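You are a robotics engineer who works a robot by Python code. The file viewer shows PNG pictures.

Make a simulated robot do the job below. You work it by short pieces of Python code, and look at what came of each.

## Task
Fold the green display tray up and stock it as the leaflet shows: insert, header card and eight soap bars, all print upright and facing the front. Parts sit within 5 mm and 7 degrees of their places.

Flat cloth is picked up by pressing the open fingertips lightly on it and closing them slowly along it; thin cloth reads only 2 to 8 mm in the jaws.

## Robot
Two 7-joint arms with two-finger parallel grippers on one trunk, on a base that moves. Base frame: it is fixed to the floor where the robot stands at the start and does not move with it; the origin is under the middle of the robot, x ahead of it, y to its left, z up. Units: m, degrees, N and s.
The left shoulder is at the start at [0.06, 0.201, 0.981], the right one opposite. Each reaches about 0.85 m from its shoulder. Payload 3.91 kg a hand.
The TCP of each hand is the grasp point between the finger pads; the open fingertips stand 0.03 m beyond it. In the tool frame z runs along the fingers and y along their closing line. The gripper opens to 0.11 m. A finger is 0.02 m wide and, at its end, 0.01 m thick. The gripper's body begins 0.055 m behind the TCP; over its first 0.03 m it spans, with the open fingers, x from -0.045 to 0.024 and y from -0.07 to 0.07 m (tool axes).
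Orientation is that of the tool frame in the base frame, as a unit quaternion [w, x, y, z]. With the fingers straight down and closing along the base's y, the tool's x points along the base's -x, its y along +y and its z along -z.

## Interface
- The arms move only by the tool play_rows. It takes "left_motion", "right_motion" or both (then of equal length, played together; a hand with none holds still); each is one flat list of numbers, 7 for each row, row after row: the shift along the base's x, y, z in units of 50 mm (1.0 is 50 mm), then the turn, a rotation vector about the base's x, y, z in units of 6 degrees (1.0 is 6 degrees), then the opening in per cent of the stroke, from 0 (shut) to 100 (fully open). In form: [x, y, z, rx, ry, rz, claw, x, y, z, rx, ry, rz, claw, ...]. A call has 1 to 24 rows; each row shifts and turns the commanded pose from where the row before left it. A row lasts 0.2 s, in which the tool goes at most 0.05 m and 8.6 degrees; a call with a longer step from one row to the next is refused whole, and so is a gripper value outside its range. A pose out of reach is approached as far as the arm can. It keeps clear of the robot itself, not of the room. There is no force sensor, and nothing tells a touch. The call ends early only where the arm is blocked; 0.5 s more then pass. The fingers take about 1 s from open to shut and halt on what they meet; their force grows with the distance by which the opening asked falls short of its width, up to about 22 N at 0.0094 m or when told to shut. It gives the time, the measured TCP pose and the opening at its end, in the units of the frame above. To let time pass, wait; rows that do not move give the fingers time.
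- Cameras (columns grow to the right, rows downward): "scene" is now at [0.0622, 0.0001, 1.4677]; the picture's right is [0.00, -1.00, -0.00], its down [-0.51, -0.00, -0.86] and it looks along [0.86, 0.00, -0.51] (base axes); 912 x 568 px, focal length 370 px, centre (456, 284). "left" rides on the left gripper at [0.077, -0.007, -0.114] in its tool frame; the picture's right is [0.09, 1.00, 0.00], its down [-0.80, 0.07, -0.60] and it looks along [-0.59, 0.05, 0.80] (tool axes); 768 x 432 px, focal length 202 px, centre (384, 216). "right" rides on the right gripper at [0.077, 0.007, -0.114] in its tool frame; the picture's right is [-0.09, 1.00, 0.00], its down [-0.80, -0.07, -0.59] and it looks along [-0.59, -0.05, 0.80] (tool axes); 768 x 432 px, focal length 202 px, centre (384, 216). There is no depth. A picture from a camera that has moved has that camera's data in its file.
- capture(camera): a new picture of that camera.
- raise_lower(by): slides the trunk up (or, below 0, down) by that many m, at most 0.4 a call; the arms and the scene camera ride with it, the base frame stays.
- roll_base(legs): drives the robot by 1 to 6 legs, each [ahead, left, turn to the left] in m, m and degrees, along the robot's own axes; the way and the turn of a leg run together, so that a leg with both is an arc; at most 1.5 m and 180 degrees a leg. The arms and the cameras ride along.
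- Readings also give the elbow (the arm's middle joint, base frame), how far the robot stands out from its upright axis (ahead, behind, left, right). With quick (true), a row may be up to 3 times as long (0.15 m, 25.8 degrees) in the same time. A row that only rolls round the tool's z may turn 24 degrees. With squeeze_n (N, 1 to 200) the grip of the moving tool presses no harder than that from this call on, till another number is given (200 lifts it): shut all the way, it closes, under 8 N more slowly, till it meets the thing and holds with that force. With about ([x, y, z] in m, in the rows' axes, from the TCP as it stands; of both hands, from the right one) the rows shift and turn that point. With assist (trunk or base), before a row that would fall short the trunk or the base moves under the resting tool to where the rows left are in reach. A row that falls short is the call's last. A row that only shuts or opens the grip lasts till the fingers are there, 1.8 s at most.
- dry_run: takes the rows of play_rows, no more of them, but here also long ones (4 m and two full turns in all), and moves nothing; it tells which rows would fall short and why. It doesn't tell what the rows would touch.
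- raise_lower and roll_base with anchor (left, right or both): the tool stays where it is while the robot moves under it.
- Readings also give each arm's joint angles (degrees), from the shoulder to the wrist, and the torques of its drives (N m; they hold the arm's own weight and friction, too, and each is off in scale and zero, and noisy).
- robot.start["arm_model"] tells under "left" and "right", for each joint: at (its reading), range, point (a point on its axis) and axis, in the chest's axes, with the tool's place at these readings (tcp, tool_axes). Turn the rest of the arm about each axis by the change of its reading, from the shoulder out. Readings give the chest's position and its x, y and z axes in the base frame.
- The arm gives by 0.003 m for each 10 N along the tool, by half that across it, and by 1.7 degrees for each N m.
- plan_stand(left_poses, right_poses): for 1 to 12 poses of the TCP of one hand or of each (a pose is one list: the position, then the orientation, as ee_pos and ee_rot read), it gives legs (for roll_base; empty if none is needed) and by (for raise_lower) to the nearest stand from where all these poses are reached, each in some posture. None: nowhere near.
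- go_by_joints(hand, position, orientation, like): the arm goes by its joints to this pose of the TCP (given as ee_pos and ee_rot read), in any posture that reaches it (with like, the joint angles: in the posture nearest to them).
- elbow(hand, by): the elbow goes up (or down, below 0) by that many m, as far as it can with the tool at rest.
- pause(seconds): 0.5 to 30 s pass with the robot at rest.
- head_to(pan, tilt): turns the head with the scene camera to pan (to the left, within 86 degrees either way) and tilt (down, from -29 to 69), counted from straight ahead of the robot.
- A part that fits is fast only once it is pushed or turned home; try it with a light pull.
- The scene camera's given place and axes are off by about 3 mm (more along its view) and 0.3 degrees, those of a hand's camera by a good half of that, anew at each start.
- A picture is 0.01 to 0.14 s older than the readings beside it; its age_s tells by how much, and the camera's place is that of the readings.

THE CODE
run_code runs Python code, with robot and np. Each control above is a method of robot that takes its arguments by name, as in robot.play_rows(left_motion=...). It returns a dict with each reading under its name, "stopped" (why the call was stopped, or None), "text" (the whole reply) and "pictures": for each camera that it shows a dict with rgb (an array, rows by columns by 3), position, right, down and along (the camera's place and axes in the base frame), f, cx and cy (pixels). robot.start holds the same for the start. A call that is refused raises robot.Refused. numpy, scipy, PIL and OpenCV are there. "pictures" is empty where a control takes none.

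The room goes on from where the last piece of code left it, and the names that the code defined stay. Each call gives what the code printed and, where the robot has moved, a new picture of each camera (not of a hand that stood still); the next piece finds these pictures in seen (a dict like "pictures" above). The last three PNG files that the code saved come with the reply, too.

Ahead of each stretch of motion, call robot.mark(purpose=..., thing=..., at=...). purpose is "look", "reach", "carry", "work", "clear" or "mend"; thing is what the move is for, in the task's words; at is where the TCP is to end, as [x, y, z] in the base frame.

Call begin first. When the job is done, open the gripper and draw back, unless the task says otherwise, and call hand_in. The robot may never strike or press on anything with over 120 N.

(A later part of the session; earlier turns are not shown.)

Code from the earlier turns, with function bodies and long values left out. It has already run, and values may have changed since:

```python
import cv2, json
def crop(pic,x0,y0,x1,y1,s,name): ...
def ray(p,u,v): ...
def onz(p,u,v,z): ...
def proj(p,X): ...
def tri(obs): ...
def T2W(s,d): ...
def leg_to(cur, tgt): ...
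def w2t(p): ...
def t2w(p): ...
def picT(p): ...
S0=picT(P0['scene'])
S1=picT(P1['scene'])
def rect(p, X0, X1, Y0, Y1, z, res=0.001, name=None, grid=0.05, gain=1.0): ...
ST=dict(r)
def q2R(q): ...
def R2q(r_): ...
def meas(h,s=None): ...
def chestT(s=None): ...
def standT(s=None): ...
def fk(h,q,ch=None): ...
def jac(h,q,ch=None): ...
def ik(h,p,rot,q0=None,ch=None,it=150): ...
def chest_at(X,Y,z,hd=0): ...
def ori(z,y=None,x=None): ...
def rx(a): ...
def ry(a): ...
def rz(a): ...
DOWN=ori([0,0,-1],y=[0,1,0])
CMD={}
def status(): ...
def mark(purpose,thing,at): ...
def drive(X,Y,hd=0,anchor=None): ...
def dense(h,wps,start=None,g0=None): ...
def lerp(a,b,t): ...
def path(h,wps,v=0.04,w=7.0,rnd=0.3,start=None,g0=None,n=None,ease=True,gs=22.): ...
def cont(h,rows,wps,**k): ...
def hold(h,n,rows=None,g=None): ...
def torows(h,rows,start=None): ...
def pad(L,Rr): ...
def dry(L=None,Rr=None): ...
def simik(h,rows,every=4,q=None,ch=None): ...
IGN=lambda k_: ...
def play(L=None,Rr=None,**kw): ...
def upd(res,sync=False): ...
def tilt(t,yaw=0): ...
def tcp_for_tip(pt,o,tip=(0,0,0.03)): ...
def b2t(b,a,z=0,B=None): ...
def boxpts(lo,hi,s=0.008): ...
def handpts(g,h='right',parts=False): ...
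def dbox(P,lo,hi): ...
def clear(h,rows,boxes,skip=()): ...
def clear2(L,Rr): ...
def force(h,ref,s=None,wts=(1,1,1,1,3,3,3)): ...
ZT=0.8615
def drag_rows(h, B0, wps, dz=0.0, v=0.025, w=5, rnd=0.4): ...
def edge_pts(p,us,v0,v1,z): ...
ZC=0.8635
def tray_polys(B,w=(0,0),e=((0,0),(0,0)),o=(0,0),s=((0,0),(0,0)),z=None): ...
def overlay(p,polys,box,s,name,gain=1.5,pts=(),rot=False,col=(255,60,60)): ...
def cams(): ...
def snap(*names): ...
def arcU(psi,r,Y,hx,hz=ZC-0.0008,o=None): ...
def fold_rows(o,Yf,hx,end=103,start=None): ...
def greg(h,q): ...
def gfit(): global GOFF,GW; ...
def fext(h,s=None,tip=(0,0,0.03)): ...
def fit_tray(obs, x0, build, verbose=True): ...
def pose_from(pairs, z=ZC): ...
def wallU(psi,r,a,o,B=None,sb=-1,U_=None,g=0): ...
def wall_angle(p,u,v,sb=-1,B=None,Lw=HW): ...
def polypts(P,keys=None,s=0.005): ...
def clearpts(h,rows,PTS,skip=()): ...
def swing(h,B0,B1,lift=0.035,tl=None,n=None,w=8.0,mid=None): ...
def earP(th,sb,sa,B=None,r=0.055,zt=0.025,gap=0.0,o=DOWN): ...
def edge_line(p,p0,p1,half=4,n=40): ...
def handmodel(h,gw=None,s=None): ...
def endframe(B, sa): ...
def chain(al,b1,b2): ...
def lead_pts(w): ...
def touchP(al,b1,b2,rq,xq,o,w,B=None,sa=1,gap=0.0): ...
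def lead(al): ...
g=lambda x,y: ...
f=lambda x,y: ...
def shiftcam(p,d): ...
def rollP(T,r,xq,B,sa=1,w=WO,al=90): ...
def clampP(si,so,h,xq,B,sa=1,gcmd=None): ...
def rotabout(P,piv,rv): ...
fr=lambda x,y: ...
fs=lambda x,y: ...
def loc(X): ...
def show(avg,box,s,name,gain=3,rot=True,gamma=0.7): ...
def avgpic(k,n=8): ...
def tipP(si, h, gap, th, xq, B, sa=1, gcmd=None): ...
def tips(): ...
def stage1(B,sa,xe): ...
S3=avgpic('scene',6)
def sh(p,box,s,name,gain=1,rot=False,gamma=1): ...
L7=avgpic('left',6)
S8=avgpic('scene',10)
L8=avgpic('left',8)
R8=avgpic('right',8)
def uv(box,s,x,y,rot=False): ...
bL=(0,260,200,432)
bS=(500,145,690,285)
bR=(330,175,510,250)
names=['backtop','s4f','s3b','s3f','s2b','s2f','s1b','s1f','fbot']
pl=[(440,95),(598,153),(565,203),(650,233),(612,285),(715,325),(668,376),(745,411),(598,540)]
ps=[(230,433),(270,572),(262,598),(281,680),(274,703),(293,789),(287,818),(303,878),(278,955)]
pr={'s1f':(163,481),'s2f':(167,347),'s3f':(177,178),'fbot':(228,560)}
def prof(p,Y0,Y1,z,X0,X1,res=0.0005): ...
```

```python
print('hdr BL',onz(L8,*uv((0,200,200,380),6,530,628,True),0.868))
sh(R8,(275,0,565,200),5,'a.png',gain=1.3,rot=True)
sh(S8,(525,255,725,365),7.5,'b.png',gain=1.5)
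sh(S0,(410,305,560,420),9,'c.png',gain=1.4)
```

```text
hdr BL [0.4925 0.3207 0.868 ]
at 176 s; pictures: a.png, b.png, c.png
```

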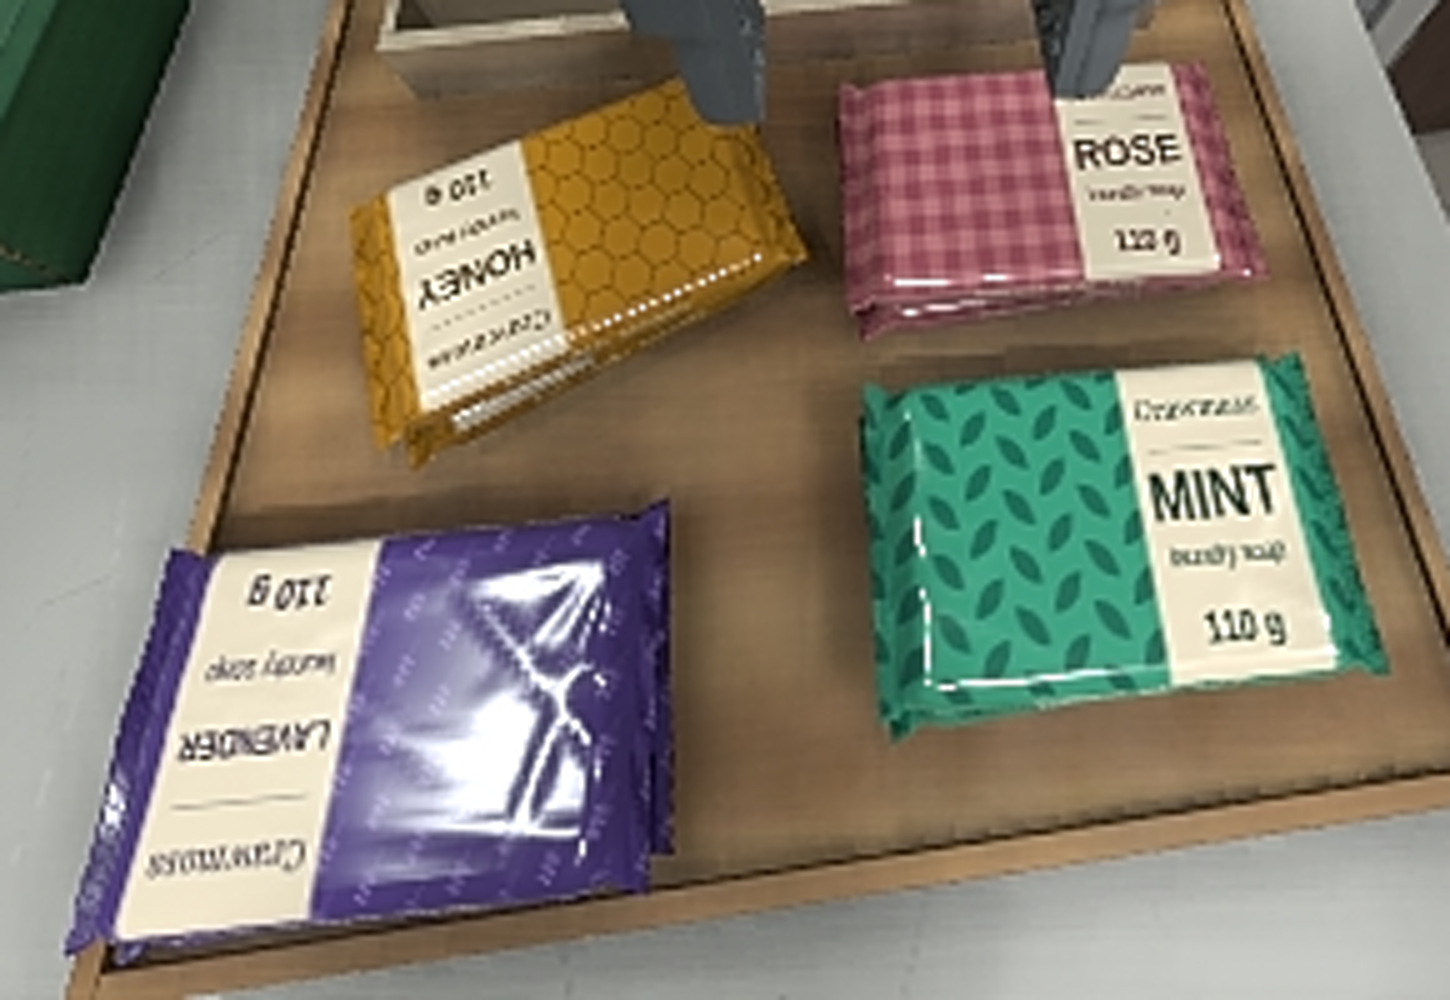

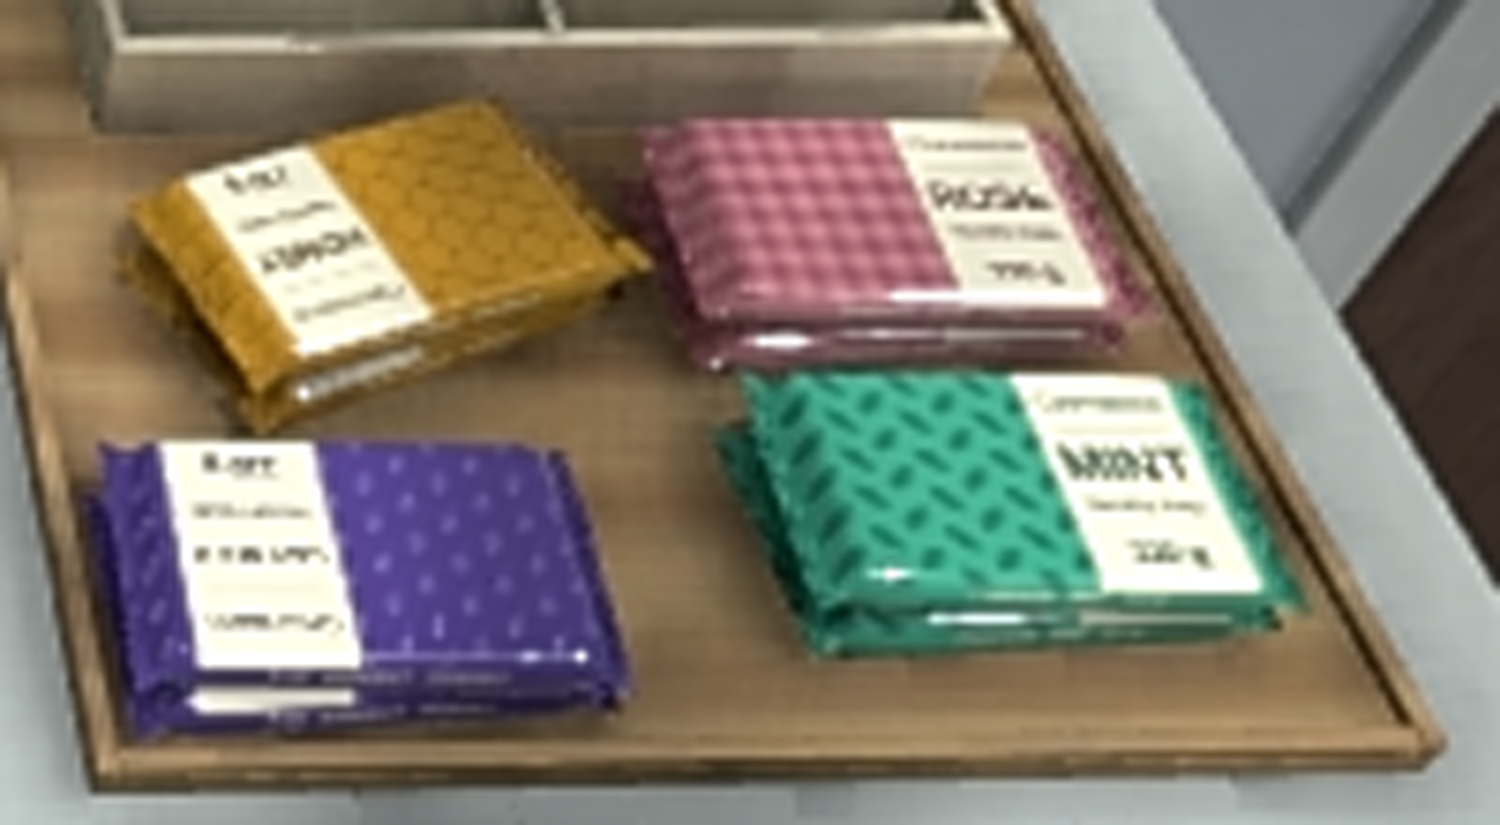

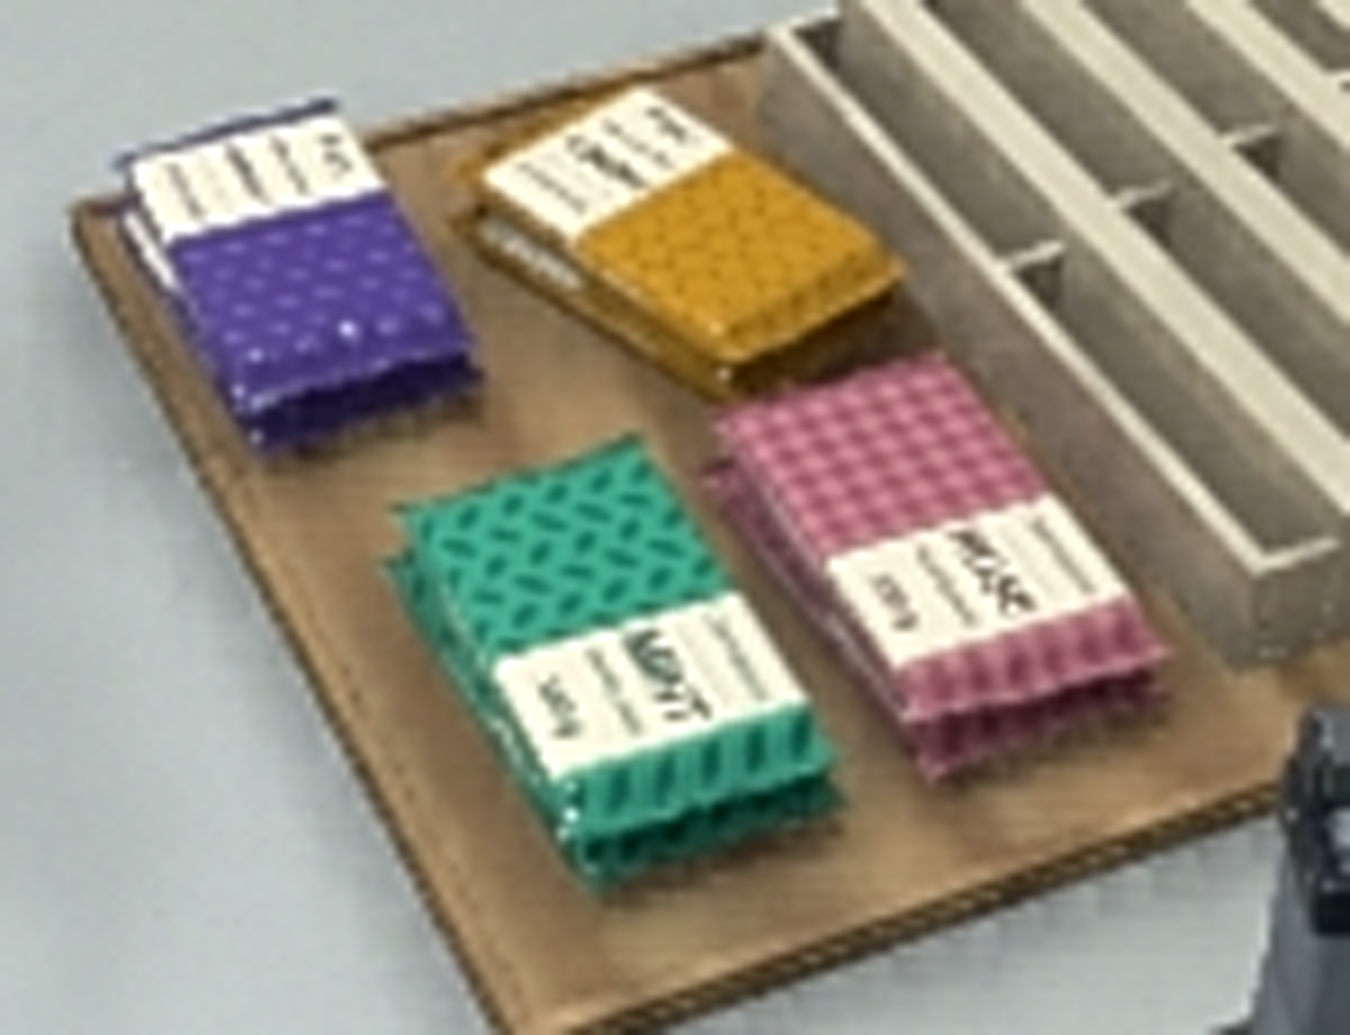

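```python
bR=(275,0,565,200); bS=(525,255,725,365); b0=(410,305,560,420)
def t3(r,s,z):
    ob=[]
    if s: ob.append((S8,*uv(bS,7.5,*s)))
    if z: ob.append((S0,*uv(b0,9,*z)))
    X=tri(ob)[0] if len(ob)>1 else None
    if r and X is not None:
        Xr=onz(R8,*uv(bR,5,*r,True),X[2]); return X.round(4),(Xr-X).round(4)
    return X.round(4)
for nm,r,s,z in [('mint FL',(864,380),(737,371),(636,433)),('FR',(1298,352),(1203,381),(838,755)),('NR',(1389,675),(1308,610),(577,838)),('NL',(882,718),(817,608),(390,508)),
  ('low NL',(892,745),(815,658),(386,562)),
  ('lab1',(1115,370),(1010,376),(738,592)),('lab2',(1260,362),(1165,380),(808,700)),('lab3',(1338,665),(1265,590),(560,778)),('lab4',(1172,683),(1103,592),(495,662)),
  ('rose FL',(838,85),(640,128),(945,348)),('FR',(1205,62),(1066,130),(1170,654)),('NR',(1270,272),(1158,316),(912,718)),('NL',(850,312),(695,318),(708,410)),
  ('lav FL',(172,548),(98,442),(330,100)),('FR',(668,498),(566,447),(478,346)),('NR',(650,888),(636,690),(243,405)),('NL',(64,955),(135,683),(113,160)),
  ('hon FL',(350,206),(125,208),None),('NR',(808,256),(655,265),(722,362)),('NL',(376,448),(255,392),(455,178))]:
    try: print(nm,t3(r,s,z))
    except Exception as e: pass
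```

```text
mint FL (array([0.1974, 0.1846, 0.8946]), array([ 0.0065, -0.0034,  0.    ]))
FR (array([0.1936, 0.0687, 0.8949]), array([ 0.007 , -0.0008,  0.    ]))
NR (array([0.1284, 0.0702, 0.8921]), array([ 0.0044, -0.0018,  0.    ]))
NL (array([0.1295, 0.1854, 0.891 ]), array([ 0.0058, -0.0035,  0.    ]))
low NL (array([0.1262, 0.1819, 0.8762]), array([ 0.0036, -0.0017,  0.    ]))
lab1 (array([0.1929, 0.1194, 0.8991]), array([ 0.0067, -0.002 ,  0.    ]))
lab2 (array([0.1915, 0.0815, 0.8997]), array([ 0.0066, -0.0013,  0.    ]))
lab3 (array([0.1298, 0.0826, 0.8981]), array([ 0.006 , -0.0014,  0.    ]))
lab4 (array([0.1298, 0.1206, 0.8979]), array([ 0.006 , -0.0023,  0.    ]))
rose FL (array([0.2858, 0.1842, 0.8935]), array([ 0.0034, -0.0004,  0.    ]))
FR (array([0.282 , 0.0687, 0.8935]), array([0.0051, 0.0004, 0.    ]))
NR (array([0.2144, 0.0719, 0.8955]), array([ 0.0068, -0.0026,  0.    ]))
NL (array([0.2188, 0.1881, 0.8914]), array([ 0.0031, -0.0041,  0.    ]))
lav FL (array([0.1757, 0.3491, 0.8945]), array([ 0.0058, -0.0033,  0.    ]))
FR (array([0.1744, 0.2333, 0.8929]), array([ 0.0074, -0.0028,  0.    ]))
NR (array([0.1075, 0.2347, 0.8914]), array([ 0.0049, -0.0038,  0.    ]))
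NL (array([0.1091, 0.35  , 0.8904]), array([ 0.0037, -0.0038,  0.    ]))
NR (array([0.2285, 0.1976, 0.8986]), array([ 0.0071, -0.0033,  0.    ]))
NL (array([0.1964, 0.3057, 0.8898]), array([ 0.0034, -0.0008,  0.    ]))
at 176 s; pictures: none, as the robot has not moved
```

```python
Y90=rz(90)*DOWN; YM90=rz(-90)*DOWN
pl,_=CMD['left']
Lr=path('left',[(np.array([0.352,0.606,0.975]),DOWN,55),(np.array([0.20,0.63,1.0]),DOWN,40)],v=0.035,rnd=0.45)
Rr=path('right',[(np.array([0.30,0.19,1.03]),rz(90.9)*DOWN,22.5)],v=0.04,w=7.8)
print(len(Lr),len(Rr)); dry(Lr,Rr)
q=simik('right',Rr,4)
for t in np.linspace(0,1,4):
    q,e1,e2,pts=ik('right',Rr[-1][0],Rr[-1][1],q,chest_at(-0.2915-0.0135*t-0.029*np.sin(np.pi*t),0.502-0.202*t,1.14,65*t)); print(q.round(),round(e1,4),pts[3].round(2))
print([r[0].round(3).tolist() for r in Lr])
```

```text
8 13
dry 13 rows: every row is in reach
0 [0.2247 0.1713 1.0579] [ -5.  26. -14.  64. -14.  89. -11.] err 0.0 0.0 elb [-0.084  0.21   1.271]
4 [0.2509 0.1778 1.0482] [ -2.  31.  -8.  58. -16.  90. -39.] err 0.0 0.0 elb [-0.059  0.207  1.256]
8 [0.2771 0.1843 1.0385] [  1.  36.  -3.  52. -18.  91. -68.] err 0.0 0.0 elb [-0.034  0.205  1.237]
12 [0.3  0.19 1.03] [  3.  41.   2.  45. -21.  93. -94.] err 0.0 0.0 elb [-0.011  0.205  1.218]
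[  8.  46.   1.  64. -22.  69. -91.] 0.0001 [0.01 0.19 1.35]
[ 23.  33.  -5.  77. -18.  62. -89.] 0.0 [0.03 0.18 1.38]
[ 39.  20. -11.  90. -11.  55. -92.] 0.0001 [0.04 0.19 1.41]
[  56.   11.  -20.  100.   -2.   50. -101.] 0.0 [0.06 0.23 1.43]
[[0.358, 0.606, 0.905], [0.355, 0.606, 0.938], [0.342, 0.608, 0.968], [0.313, 0.612, 0.981], [0.281, 0.617, 0.987], [0.248, 0.622, 0.992], [0.216, 0.627, 0.997], [0.2, 0.63, 1.0]]
at 176 s; pictures: scene
```

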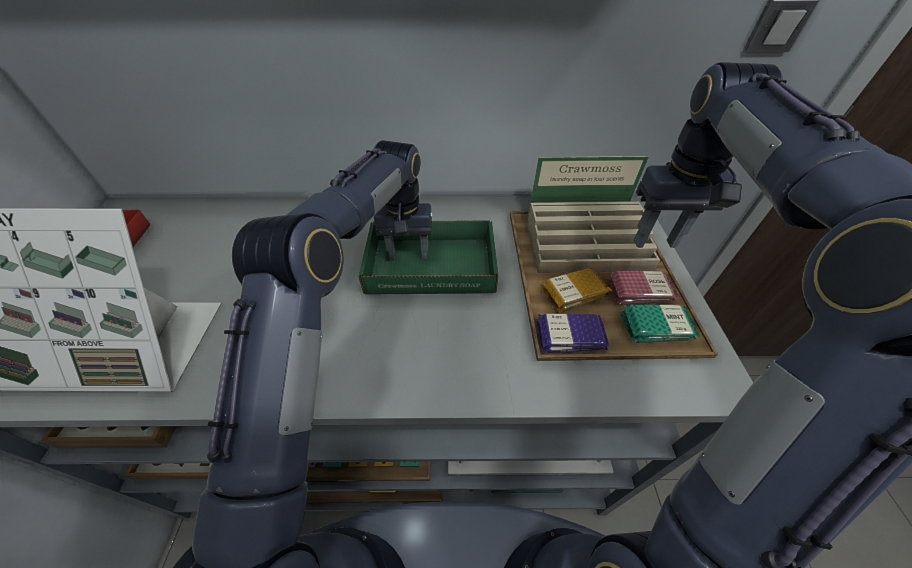

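```python
Lr=path('left',[(np.array([0.354,0.606,0.98]),DOWN,55),(np.array([0.19,0.64,1.0]),DOWN,40)],v=0.035,rnd=0.4,n=13)
mark('reach','insert',[0.407,0.187,0.945])
play(Lr,Rr); status()
S9=avgpic('scene',8); L9=avgpic('left',8); R9=avgpic('right',8)
r=upd(robot.raise_lower(by=0.16,anchor='right'),sync=True); status()
sh(L9,(0,0,768,432),1.8,'a.png',rot=True,gain=1.3)
```

```text
left pos [0.1903 0.6395 0.9983] err mm [ 0.3 -0.5 -1.7] deg [ 0.1 -0.2 -0.1] w 0.0447 q [-21.9, 26.3, -5.5, 85.3, -17.6, 74.9, 22.4] tau [-2.82, -9.78, 2.0, -6.26, 0.07, 0.13, -0.1] elb [-0.09   0.758  1.286]
right pos [0.2996 0.1906 1.0302] err mm [-0.4  0.6  0.2] deg [ 0.2  0.1 -0.2] w 0.0251 q [2.6, 40.0, 2.1, 46.5, -21.2, 92.9, -93.1] tau [-5.84, -14.89, 1.52, -6.54, -0.06, 0.01, 0.04] elb [-0.017  0.204  1.221]
stand [-0.2915  0.5019  0.2   ] chest z 0.9808 t 178.9
left pos [0.1908 0.6391 1.1584] err mm [0. 0. 0.] deg [0. 0. 0.] w 0.0447 q [-21.7, 26.4, -5.1, 85.2, -17.7, 75.1, 22.5] tau [-3.59, -10.29, 2.15, -6.14, -0.01, 0.11, -0.03] elb [-0.092  0.755  1.442]
right pos [0.2996 0.1901 1.0299] err mm [0. 0. 0.] deg [0. 0. 0.] w 0.0251 q [7.9, 45.5, 0.5, 65.1, -21.7, 68.2, -90.3] tau [-6.01, -16.52, 1.8, -5.89, -0.04, 0.08, -0.03] elb [0.006 0.191 1.352]
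stand [-0.2915  0.5019  0.2   ] chest z 1.141 t 181.9
at 182 s; pictures: scene, right, left, a.png
```

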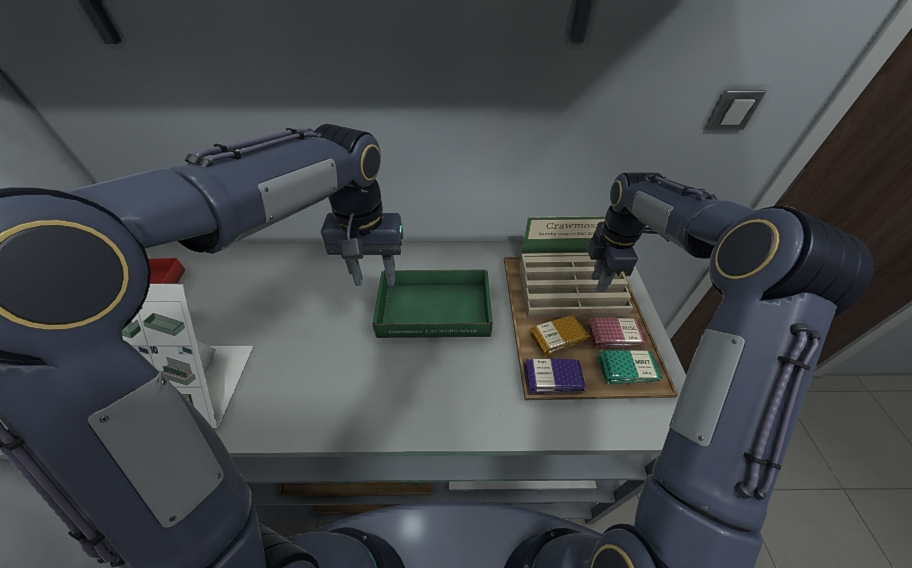

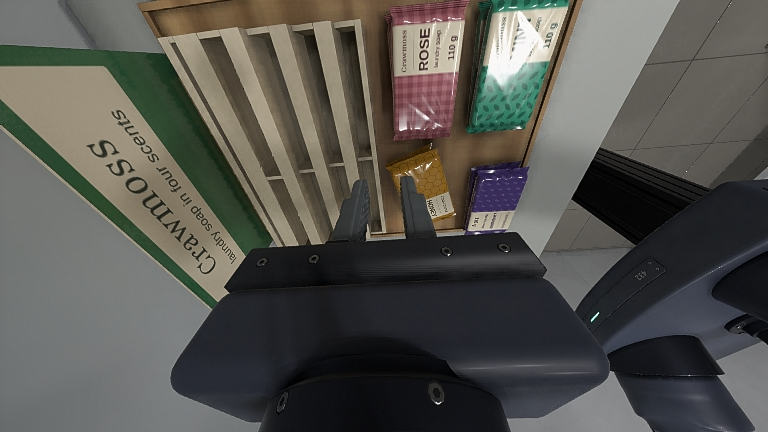

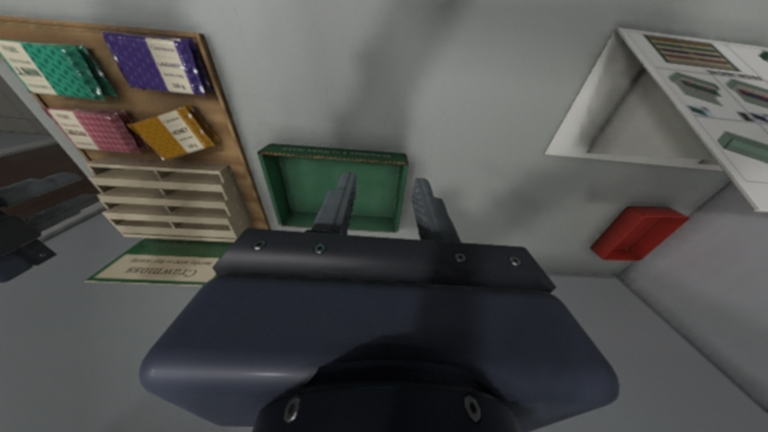

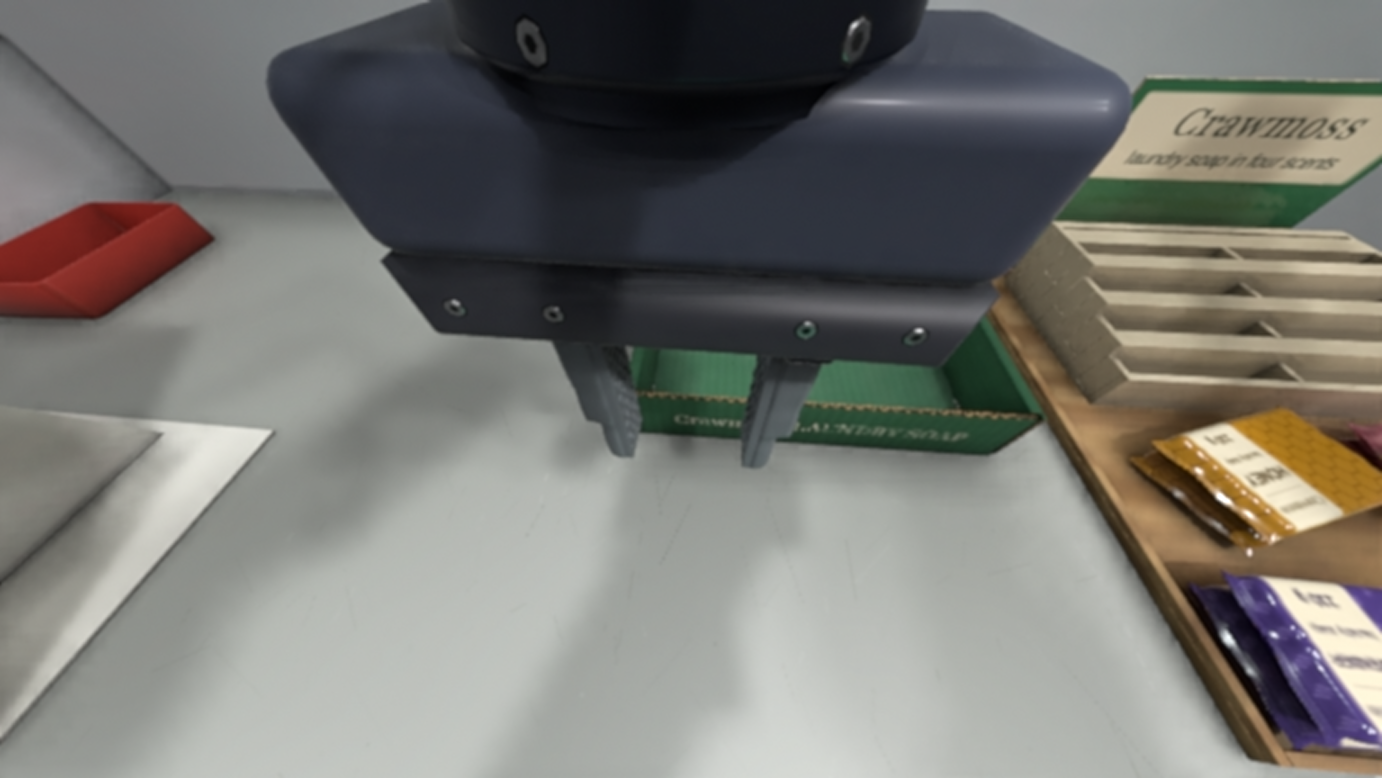

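```python
S10=avgpic('scene',10); L10=avgpic('left',10); R10=avgpic('right',10)
sh(S10,(365,260,505,345),10,'a.png',gain=1.8)
sh(R10,(150,0,400,250),5,'b.png',gain=1.4)
sh(S9,(350,210,510,305),9,'c.png',gain=1.8)
```

```text
at 182 s; pictures: a.png, b.png, c.png
```

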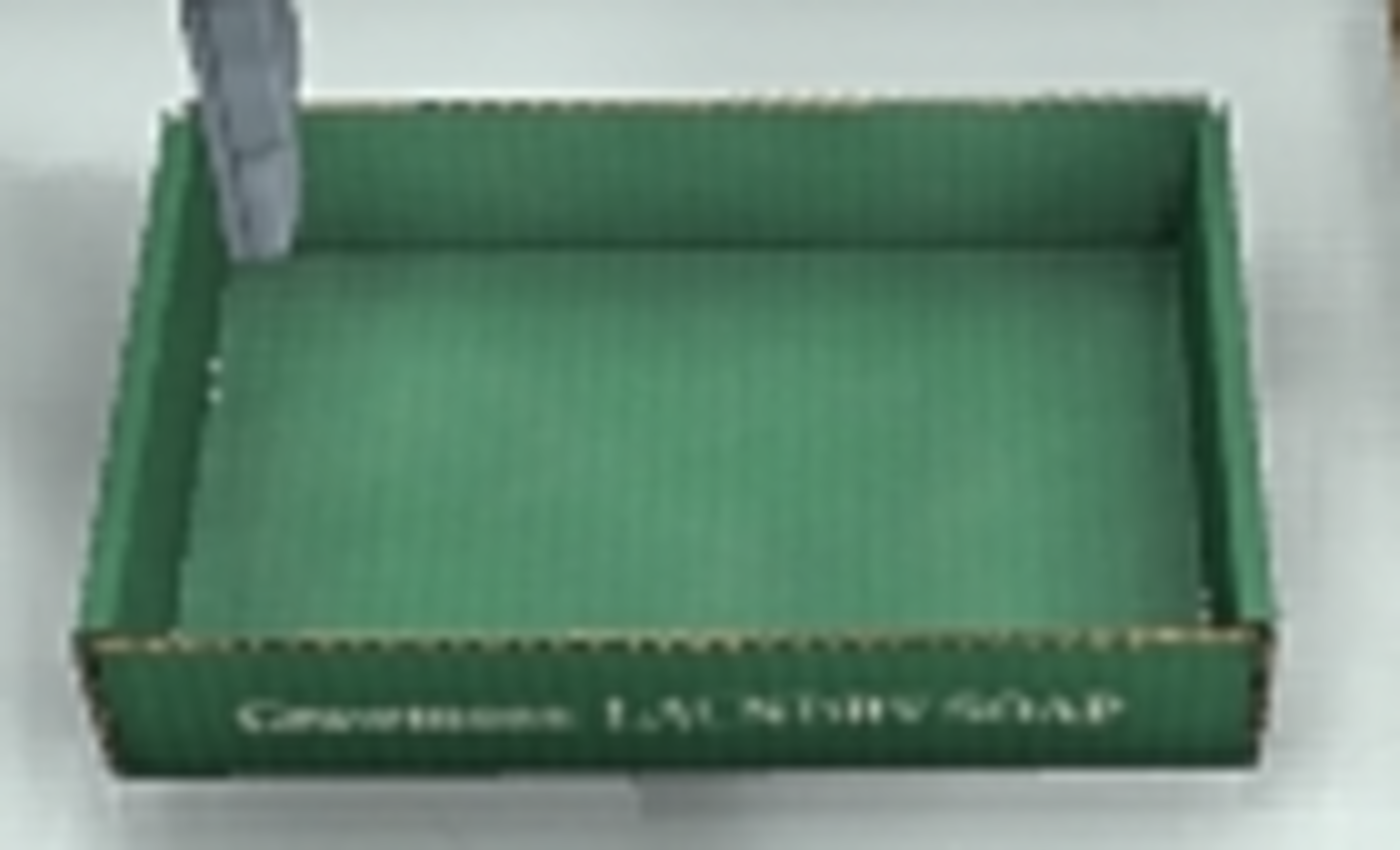

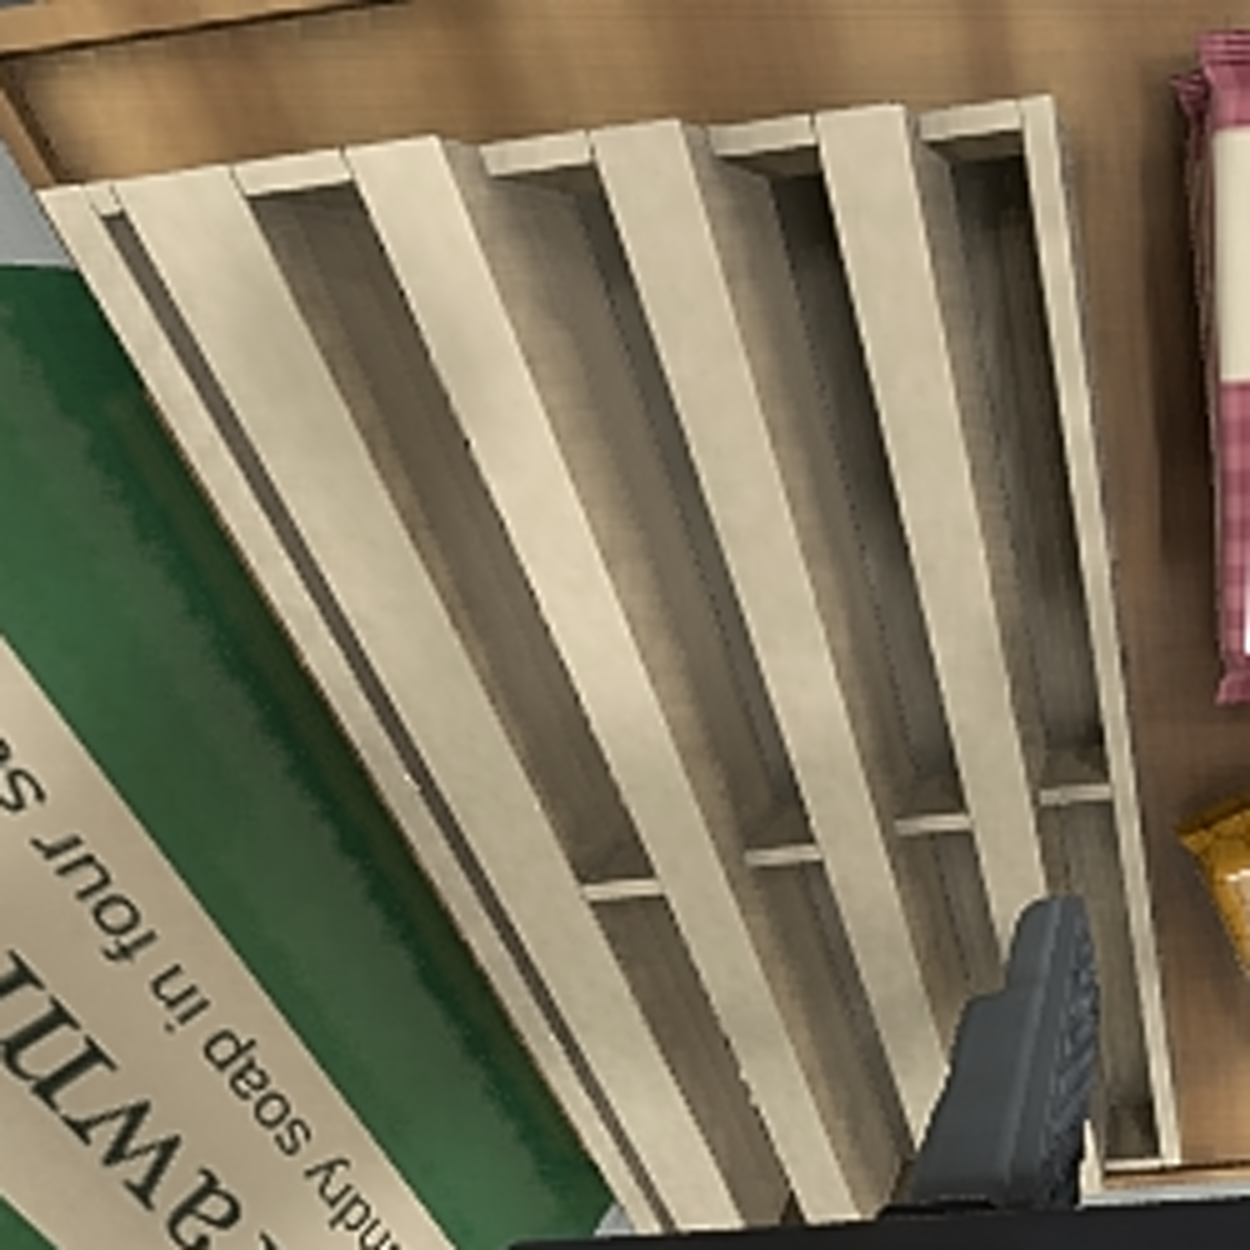

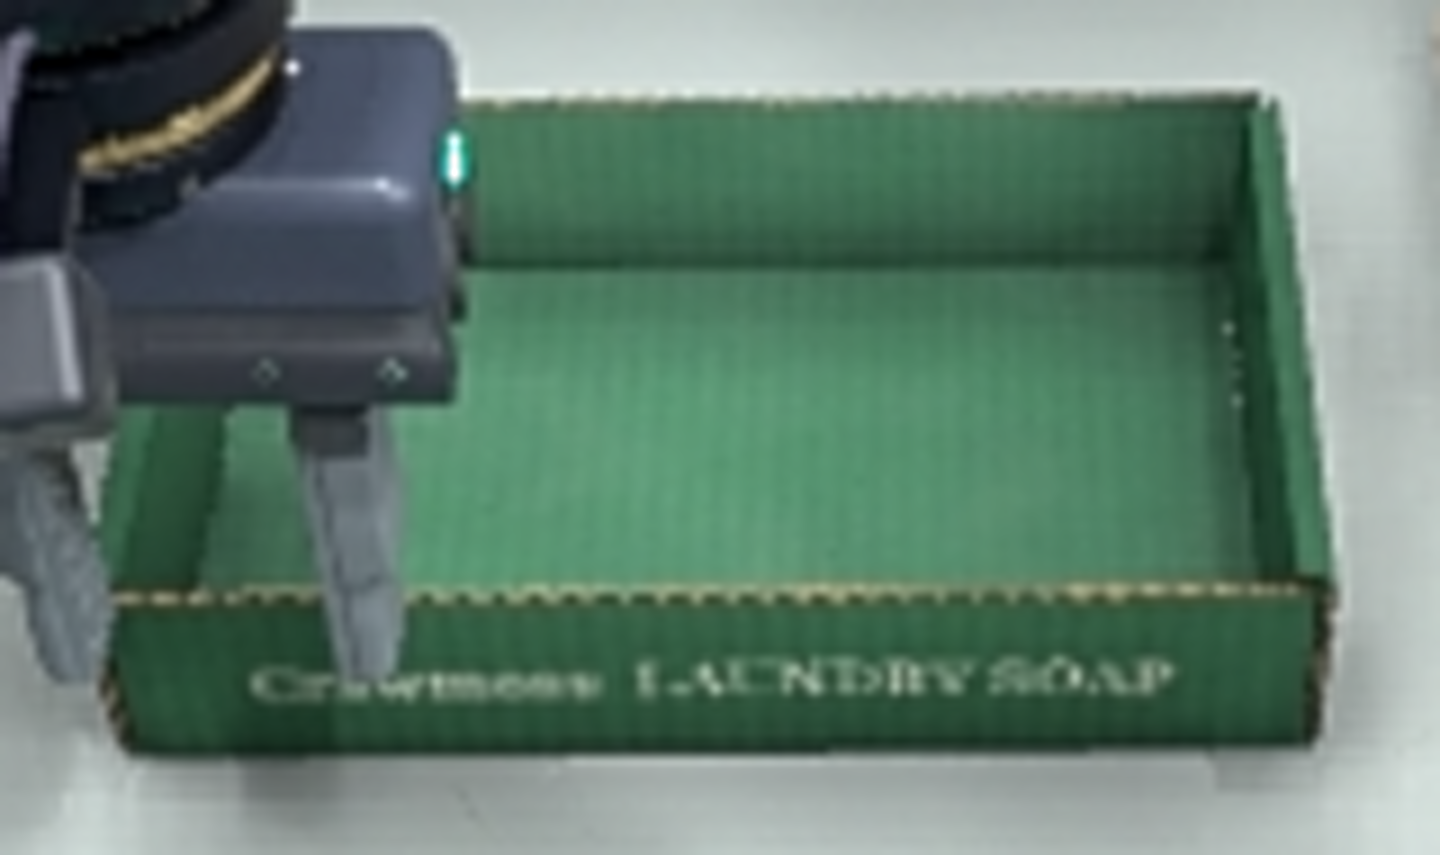

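```python
bR=(150,0,400,250)
from scipy.optimize import least_squares
P_=[('f0',1052,94,0),('f1',1019,98,0),('s1b',918,115,0),('r1f',903,102,1),('r1b',812,113,1),('s2b',707,127,1),('r2f',681,118,2),('r2b',588,130,2),('s3b',478,146,2),('r3f',439,135,3),('r3b',341,148,3),('s4b',230,165,3),('hf',111,182,3),('hb',82,186,3),('back',37,191,3),
 ('s1 end f',1024,126,0),('s1 end b',921,140,0),('s4 end f',354,178,3),('s4 end b',248,197,3),('h end f',124,211,3),('h end b',103,215,3),('d4a',579,885,3),('d4b',661,878,3),('d4c',588,903,3),('d4d',668,895,3),('d1a',1038,791,0),('d1b',1109,784,0),('d1c',1041,805,0),('d1d',1112,798,0),('d2a',893,820,1),('d2b',968,813,1),('d3a',743,850,2),('d3b',818,843,2)]
for nm,x,y,k in P_: print(nm,onz(R10,*uv(bR,5,x,y),0.901+0.0112*k).round(4))
b10=(365,260,505,345); b9=(350,210,510,305)
print('tray S10')
for nm,x,y,z in [('front bot L',115,776,ZT),('front bot R',1258,768,ZT),('front top L',95,646,ZT+0.054),('front top R',1255,633,ZT+0.054),('back top R',1208,100,ZT+0.054),('back top L',300,105,ZT+0.054),('back floor R',1180,248,ZC),('back floor L',300,252,ZC),('spine L in',118,630,ZT+0.054),('spine L out',78,630,ZT+0.054),('spine R in',1242,618,ZT+0.054),('spine R out',1274,618,ZT+0.054),('floor L',180,620,ZC),('floor R',1212,615,ZC),('spine Lb out',165,115,ZT+0.054),('spine Rb in',1196,112,ZT+0.054),('spine Rb out',1226,112,ZT+0.054)]:
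    print(nm,onz(S10,*uv(b10,10,x,y),z).round(4))
print('tray S9')
for nm,x,y,z in [('front bot L',128,758,ZT),('front bot R',1315,747,ZT),('front top L',120,599,ZT+0.054),('front top R',1315,588,ZT+0.054),('back top R',1258,96,ZT+0.054),('back top L',470,103,ZT+0.054),('back floor R',1222,264,ZC),('back floor L',475,268,ZC),('spine R in',1297,575,ZT+0.054),('spine R out',1335,575,ZT+0.054),('floor L',195,585,ZC),('floor R',1260,575,ZC)]:
    print(nm,onz(S9,*uv(b9,9,x,y),z).round(4))
```

```text
f0 [0.3107 0.079  0.901 ]
f1 [0.3165 0.079  0.901 ]
s1b [0.3345 0.0798 0.901 ]
r1f [0.3347 0.0796 0.9122]
r1b [0.3501 0.0798 0.9122]
s2b [0.3681 0.0801 0.9122]
r2f [0.3682 0.0803 0.9234]
r2b [0.3835 0.0806 0.9234]
s3b [0.4019 0.081  0.9234]
r3f [0.4017 0.081  0.9346]
r3b [0.4173 0.0813 0.9346]
s4b [0.4353 0.0818 0.9346]
hf [0.4549 0.0823 0.9346]
hb [0.4597 0.0824 0.9346]
back [0.467  0.0824 0.9346]
s1 end f [0.3162 0.0826 0.901 ]
s1 end b [0.3347 0.083  0.901 ]
s4 end f [0.4172 0.0847 0.9346]
s4 end b [0.4349 0.0856 0.9346]
h end f [0.4552 0.0857 0.9346]
h end b [0.4588 0.0859 0.9346]
d4a [0.4331 0.2029 0.9346]
d4b [0.4141 0.2027 0.9346]
d4c [0.433  0.2074 0.9346]
d4d [0.4141 0.2069 0.9346]
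d1a [0.3323 0.2018 0.901 ]
d1b [0.3147 0.2014 0.901 ]
d1c [0.3321 0.2054 0.901 ]
d1d [0.3143 0.2049 0.901 ]
d2a [0.3662 0.202  0.9122]
d2b [0.348  0.2017 0.9122]
d3a [0.399  0.2021 0.9234]
d3b [0.3812 0.2018 0.9234]
tray S10
front bot L [0.2536 0.6899 0.8615]
front bot R [0.255  0.4183 0.8615]
front top L [0.2527 0.6856 0.9155]
front top R [0.2555 0.4227 0.9155]
back top R [0.4236 0.4238 0.9155]
back top L [0.4226 0.6574 0.9155]
back floor R [0.419  0.4285 0.8635]
back floor L [0.4183 0.6633 0.8635]
spine L in [0.2571 0.681  0.9155]
spine L out [0.2572 0.6901 0.9155]
spine R in [0.2597 0.4254 0.9155]
spine R out [0.2597 0.4181 0.9155]
floor L [0.2977 0.6798 0.8635]
floor R [0.2984 0.4268 0.8635]
spine Lb out [0.4191 0.6916 0.9155]
spine Rb in [0.4194 0.4272 0.9155]
spine Rb out [0.4193 0.4195 0.9155]
tray S9
front bot L [0.2529 0.6895 0.8615]
front bot R [0.2553 0.4184 0.8615]
front top L [0.2521 0.6811 0.9155]
front top R [0.2546 0.4228 0.9155]
back top R [0.4234 0.4244 0.9155]
back top L [0.4213 0.6214 0.9155]
back floor R [0.4194 0.4305 0.8635]
back floor L [0.4184 0.6255 0.8635]
spine R in [0.2584 0.4264 0.9155]
spine R out [0.2584 0.4182 0.9155]
floor L [0.3051 0.6816 0.8635]
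floor R [0.3076 0.4278 0.8635]
at 182 s; pictures: none, as the robot has not moved
```

```python
BL=dict(c=np.array([0.3378,0.5541]),yaw=0.45)
mark('reach','insert',[0.407,0.187,0.945])
r=drive(-0.305,0.30,65,anchor='right'); status(); print(r.get('stopped'))
r=upd(robot.head_to(pan=-55,tilt=48)); status()
```

```text
left pos [-0.2164  0.7935  1.1593] err mm [0. 0. 0.] deg [0. 0. 0.] w 0.0447 q [-21.6, 26.6, -5.1, 84.9, -17.6, 75.2, 22.4] tau [-3.26, -9.72, 1.83, -5.92, -0.05, 0.04, -0.06] elb [-0.442  0.591  1.448]
right pos [0.2965 0.1792 1.0303] err mm [0. 0. 0.] deg [0. 0. 0.] w 0.0251 q [56.6, 10.2, -19.5, 100.7, -2.0, 50.1, -100.7] tau [-0.96, -11.66, 0.05, -5.26, 0.03, 0.04, -0.03] elb [0.061 0.222 1.434]
stand [-0.3084  0.2983 63.8   ] chest z 1.1406 t 191.2
None
left pos [-0.2164  0.7937  1.1592] err mm [-0.   0.2 -0.1] deg [0. 0. 0.] w 0.0447 q [-21.6, 26.6, -5.1, 84.9, -17.6, 75.2, 22.4] tau [-3.32, -10.26, 1.88, -5.88, -0.01, 0.03, -0.03] elb [-0.443  0.591  1.441]
right pos [0.2965 0.1793 1.0303] err mm [-0.1  0.1  0. ] deg [0. 0. 0.] w 0.0251 q [56.6, 10.2, -19.5, 100.7, -2.0, 50.1, -100.7] tau [-1.3, -11.34, 0.12, -5.04, -0.05, 0.0, 0.04] elb [0.061 0.222 1.434]
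stand [-0.3084  0.2984 63.7   ] chest z 1.1405 t 192.8
at 193 s; pictures: scene, right, left
```

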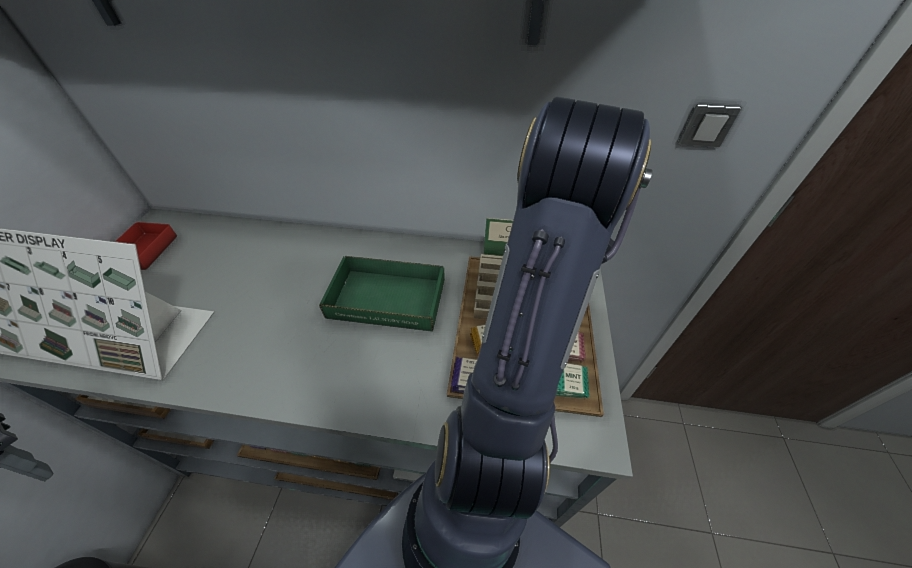

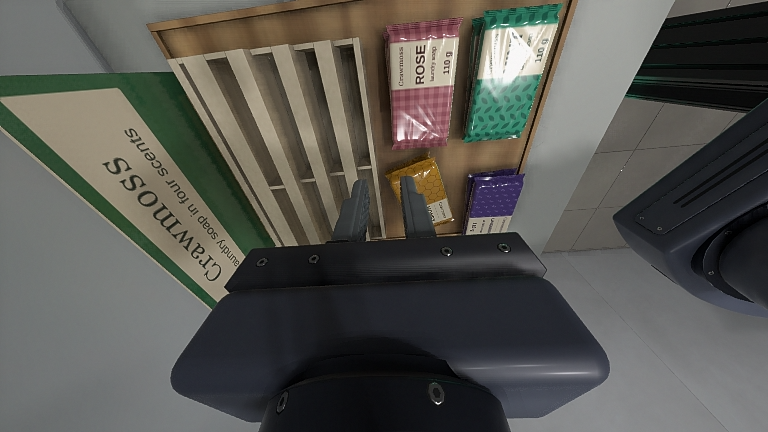

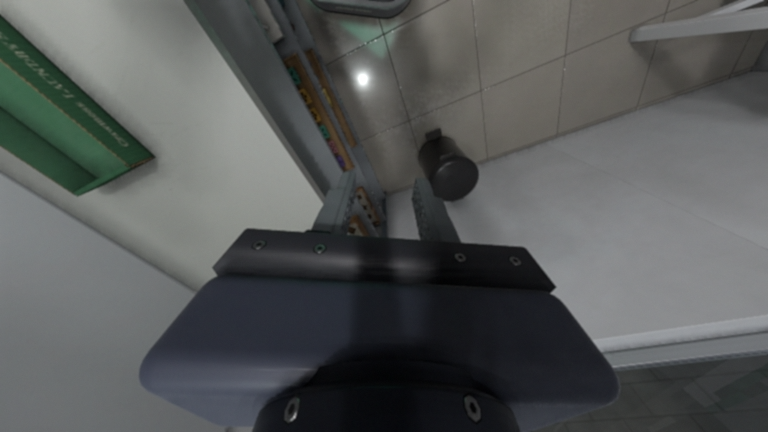

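```python
OI=rz(91.1)*DOWN
Rr=path('right',[(np.array([0.400,0.1865,1.0]),OI,22.5),(np.array([0.407,0.1865,0.972]),OI,22.5)],v=0.035,rnd=0.45)
dry(None,Rr)
mark('reach','insert',[0.407,0.1865,0.942])
play(None,Rr); status()
R11=avgpic('right',8); S11=avgpic('scene',6)
def ins_polys(c,yaw,z0):
    # c: centre of the footprint; a from the front face
    Lh=0.1245; D=0.1563; H=[0.033,0.0442,0.0554,0.0666]; P={}
    def q(a0,a1,b0,b1,z): return np.array([(a0,b0,z),(a1,b0,z),(a1,b1,z),(a0,b1,z)])
    for k in range(4):
        a0=[0,0.024,0.0576,0.0912][k]; a1=[0.024,0.0576,0.0912,D][k]
        P['top%d'%k]=q(a0,a1,-Lh,Lh,H[k]); s0=0.0058+0.0336*k
        P['R%d'%k]=q(s0,s0+0.0182,-Lh+0.0037,-0.002,H[k]); P['L%d'%k]=q(s0,s0+0.0182,0.002,Lh-0.0037,H[k])
    P['hs']=q(0.1443,0.1485,-Lh+0.0037,Lh-0.0037,H[3]); P['bot']=q(0,D,-Lh,Lh,0)
    return {k:rz(yaw).apply(v-[D/2,0,0])+[c[0],c[1],z0] for k,v in P.items()}
INS=dict(c=np.array([0.3862,0.2028]),yaw=1.1,z0=0.868)
def ov(p,polys,box,s,name,gain=1.3,pts=(),rot=False,col=(255,60,60)):
    q=dict(p); q['rgb']=np.clip(p['rgb'],0,255).astype(np.uint8); overlay(q,polys,box,s,name,gain,pts,rot,col)
ov(R11,ins_polys(**INS),(250,0,560,240),4.5,'a.png')
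ov(S11,list(ins_polys(**INS).values())+[np.array([b2t(b,a,z) for b,a in [(-.0845,-.136),(.0845,-.136),(.0845,.136),(-.0845,.136)]]) for z in (0,0.054)],(305,205,525,340),6.5,'b.png',gain=1.6)
```

```text
dry 5 rows: every row is in reach
left pos [-0.2167  0.7937  1.1592] err mm [-0.2  0.2 -0.1] deg [0. 0. 0.] w 0.0447 q [-21.6, 26.5, -5.1, 85.0, -17.6, 75.2, 22.4] tau [-3.58, -10.0, 1.98, -5.75, -0.02, 0.07, -0.05] elb [-0.444  0.595  1.445]
right pos [0.4077 0.1877 0.9721] err mm [0.7 1.2 0.1] deg [ 0.1  0.1 -0. ] w 0.0251 q [60.2, 31.3, -16.8, 76.0, 3.8, 54.4, -102.3] tau [-2.17, -16.67, -0.25, -5.35, -0.02, -0.06, -0.03] elb [0.155 0.235 1.359]
stand [-0.3084  0.2984 63.7   ] chest z 1.1406 t 194.3
at 194 s; pictures: scene, right, a.png, b.png
```

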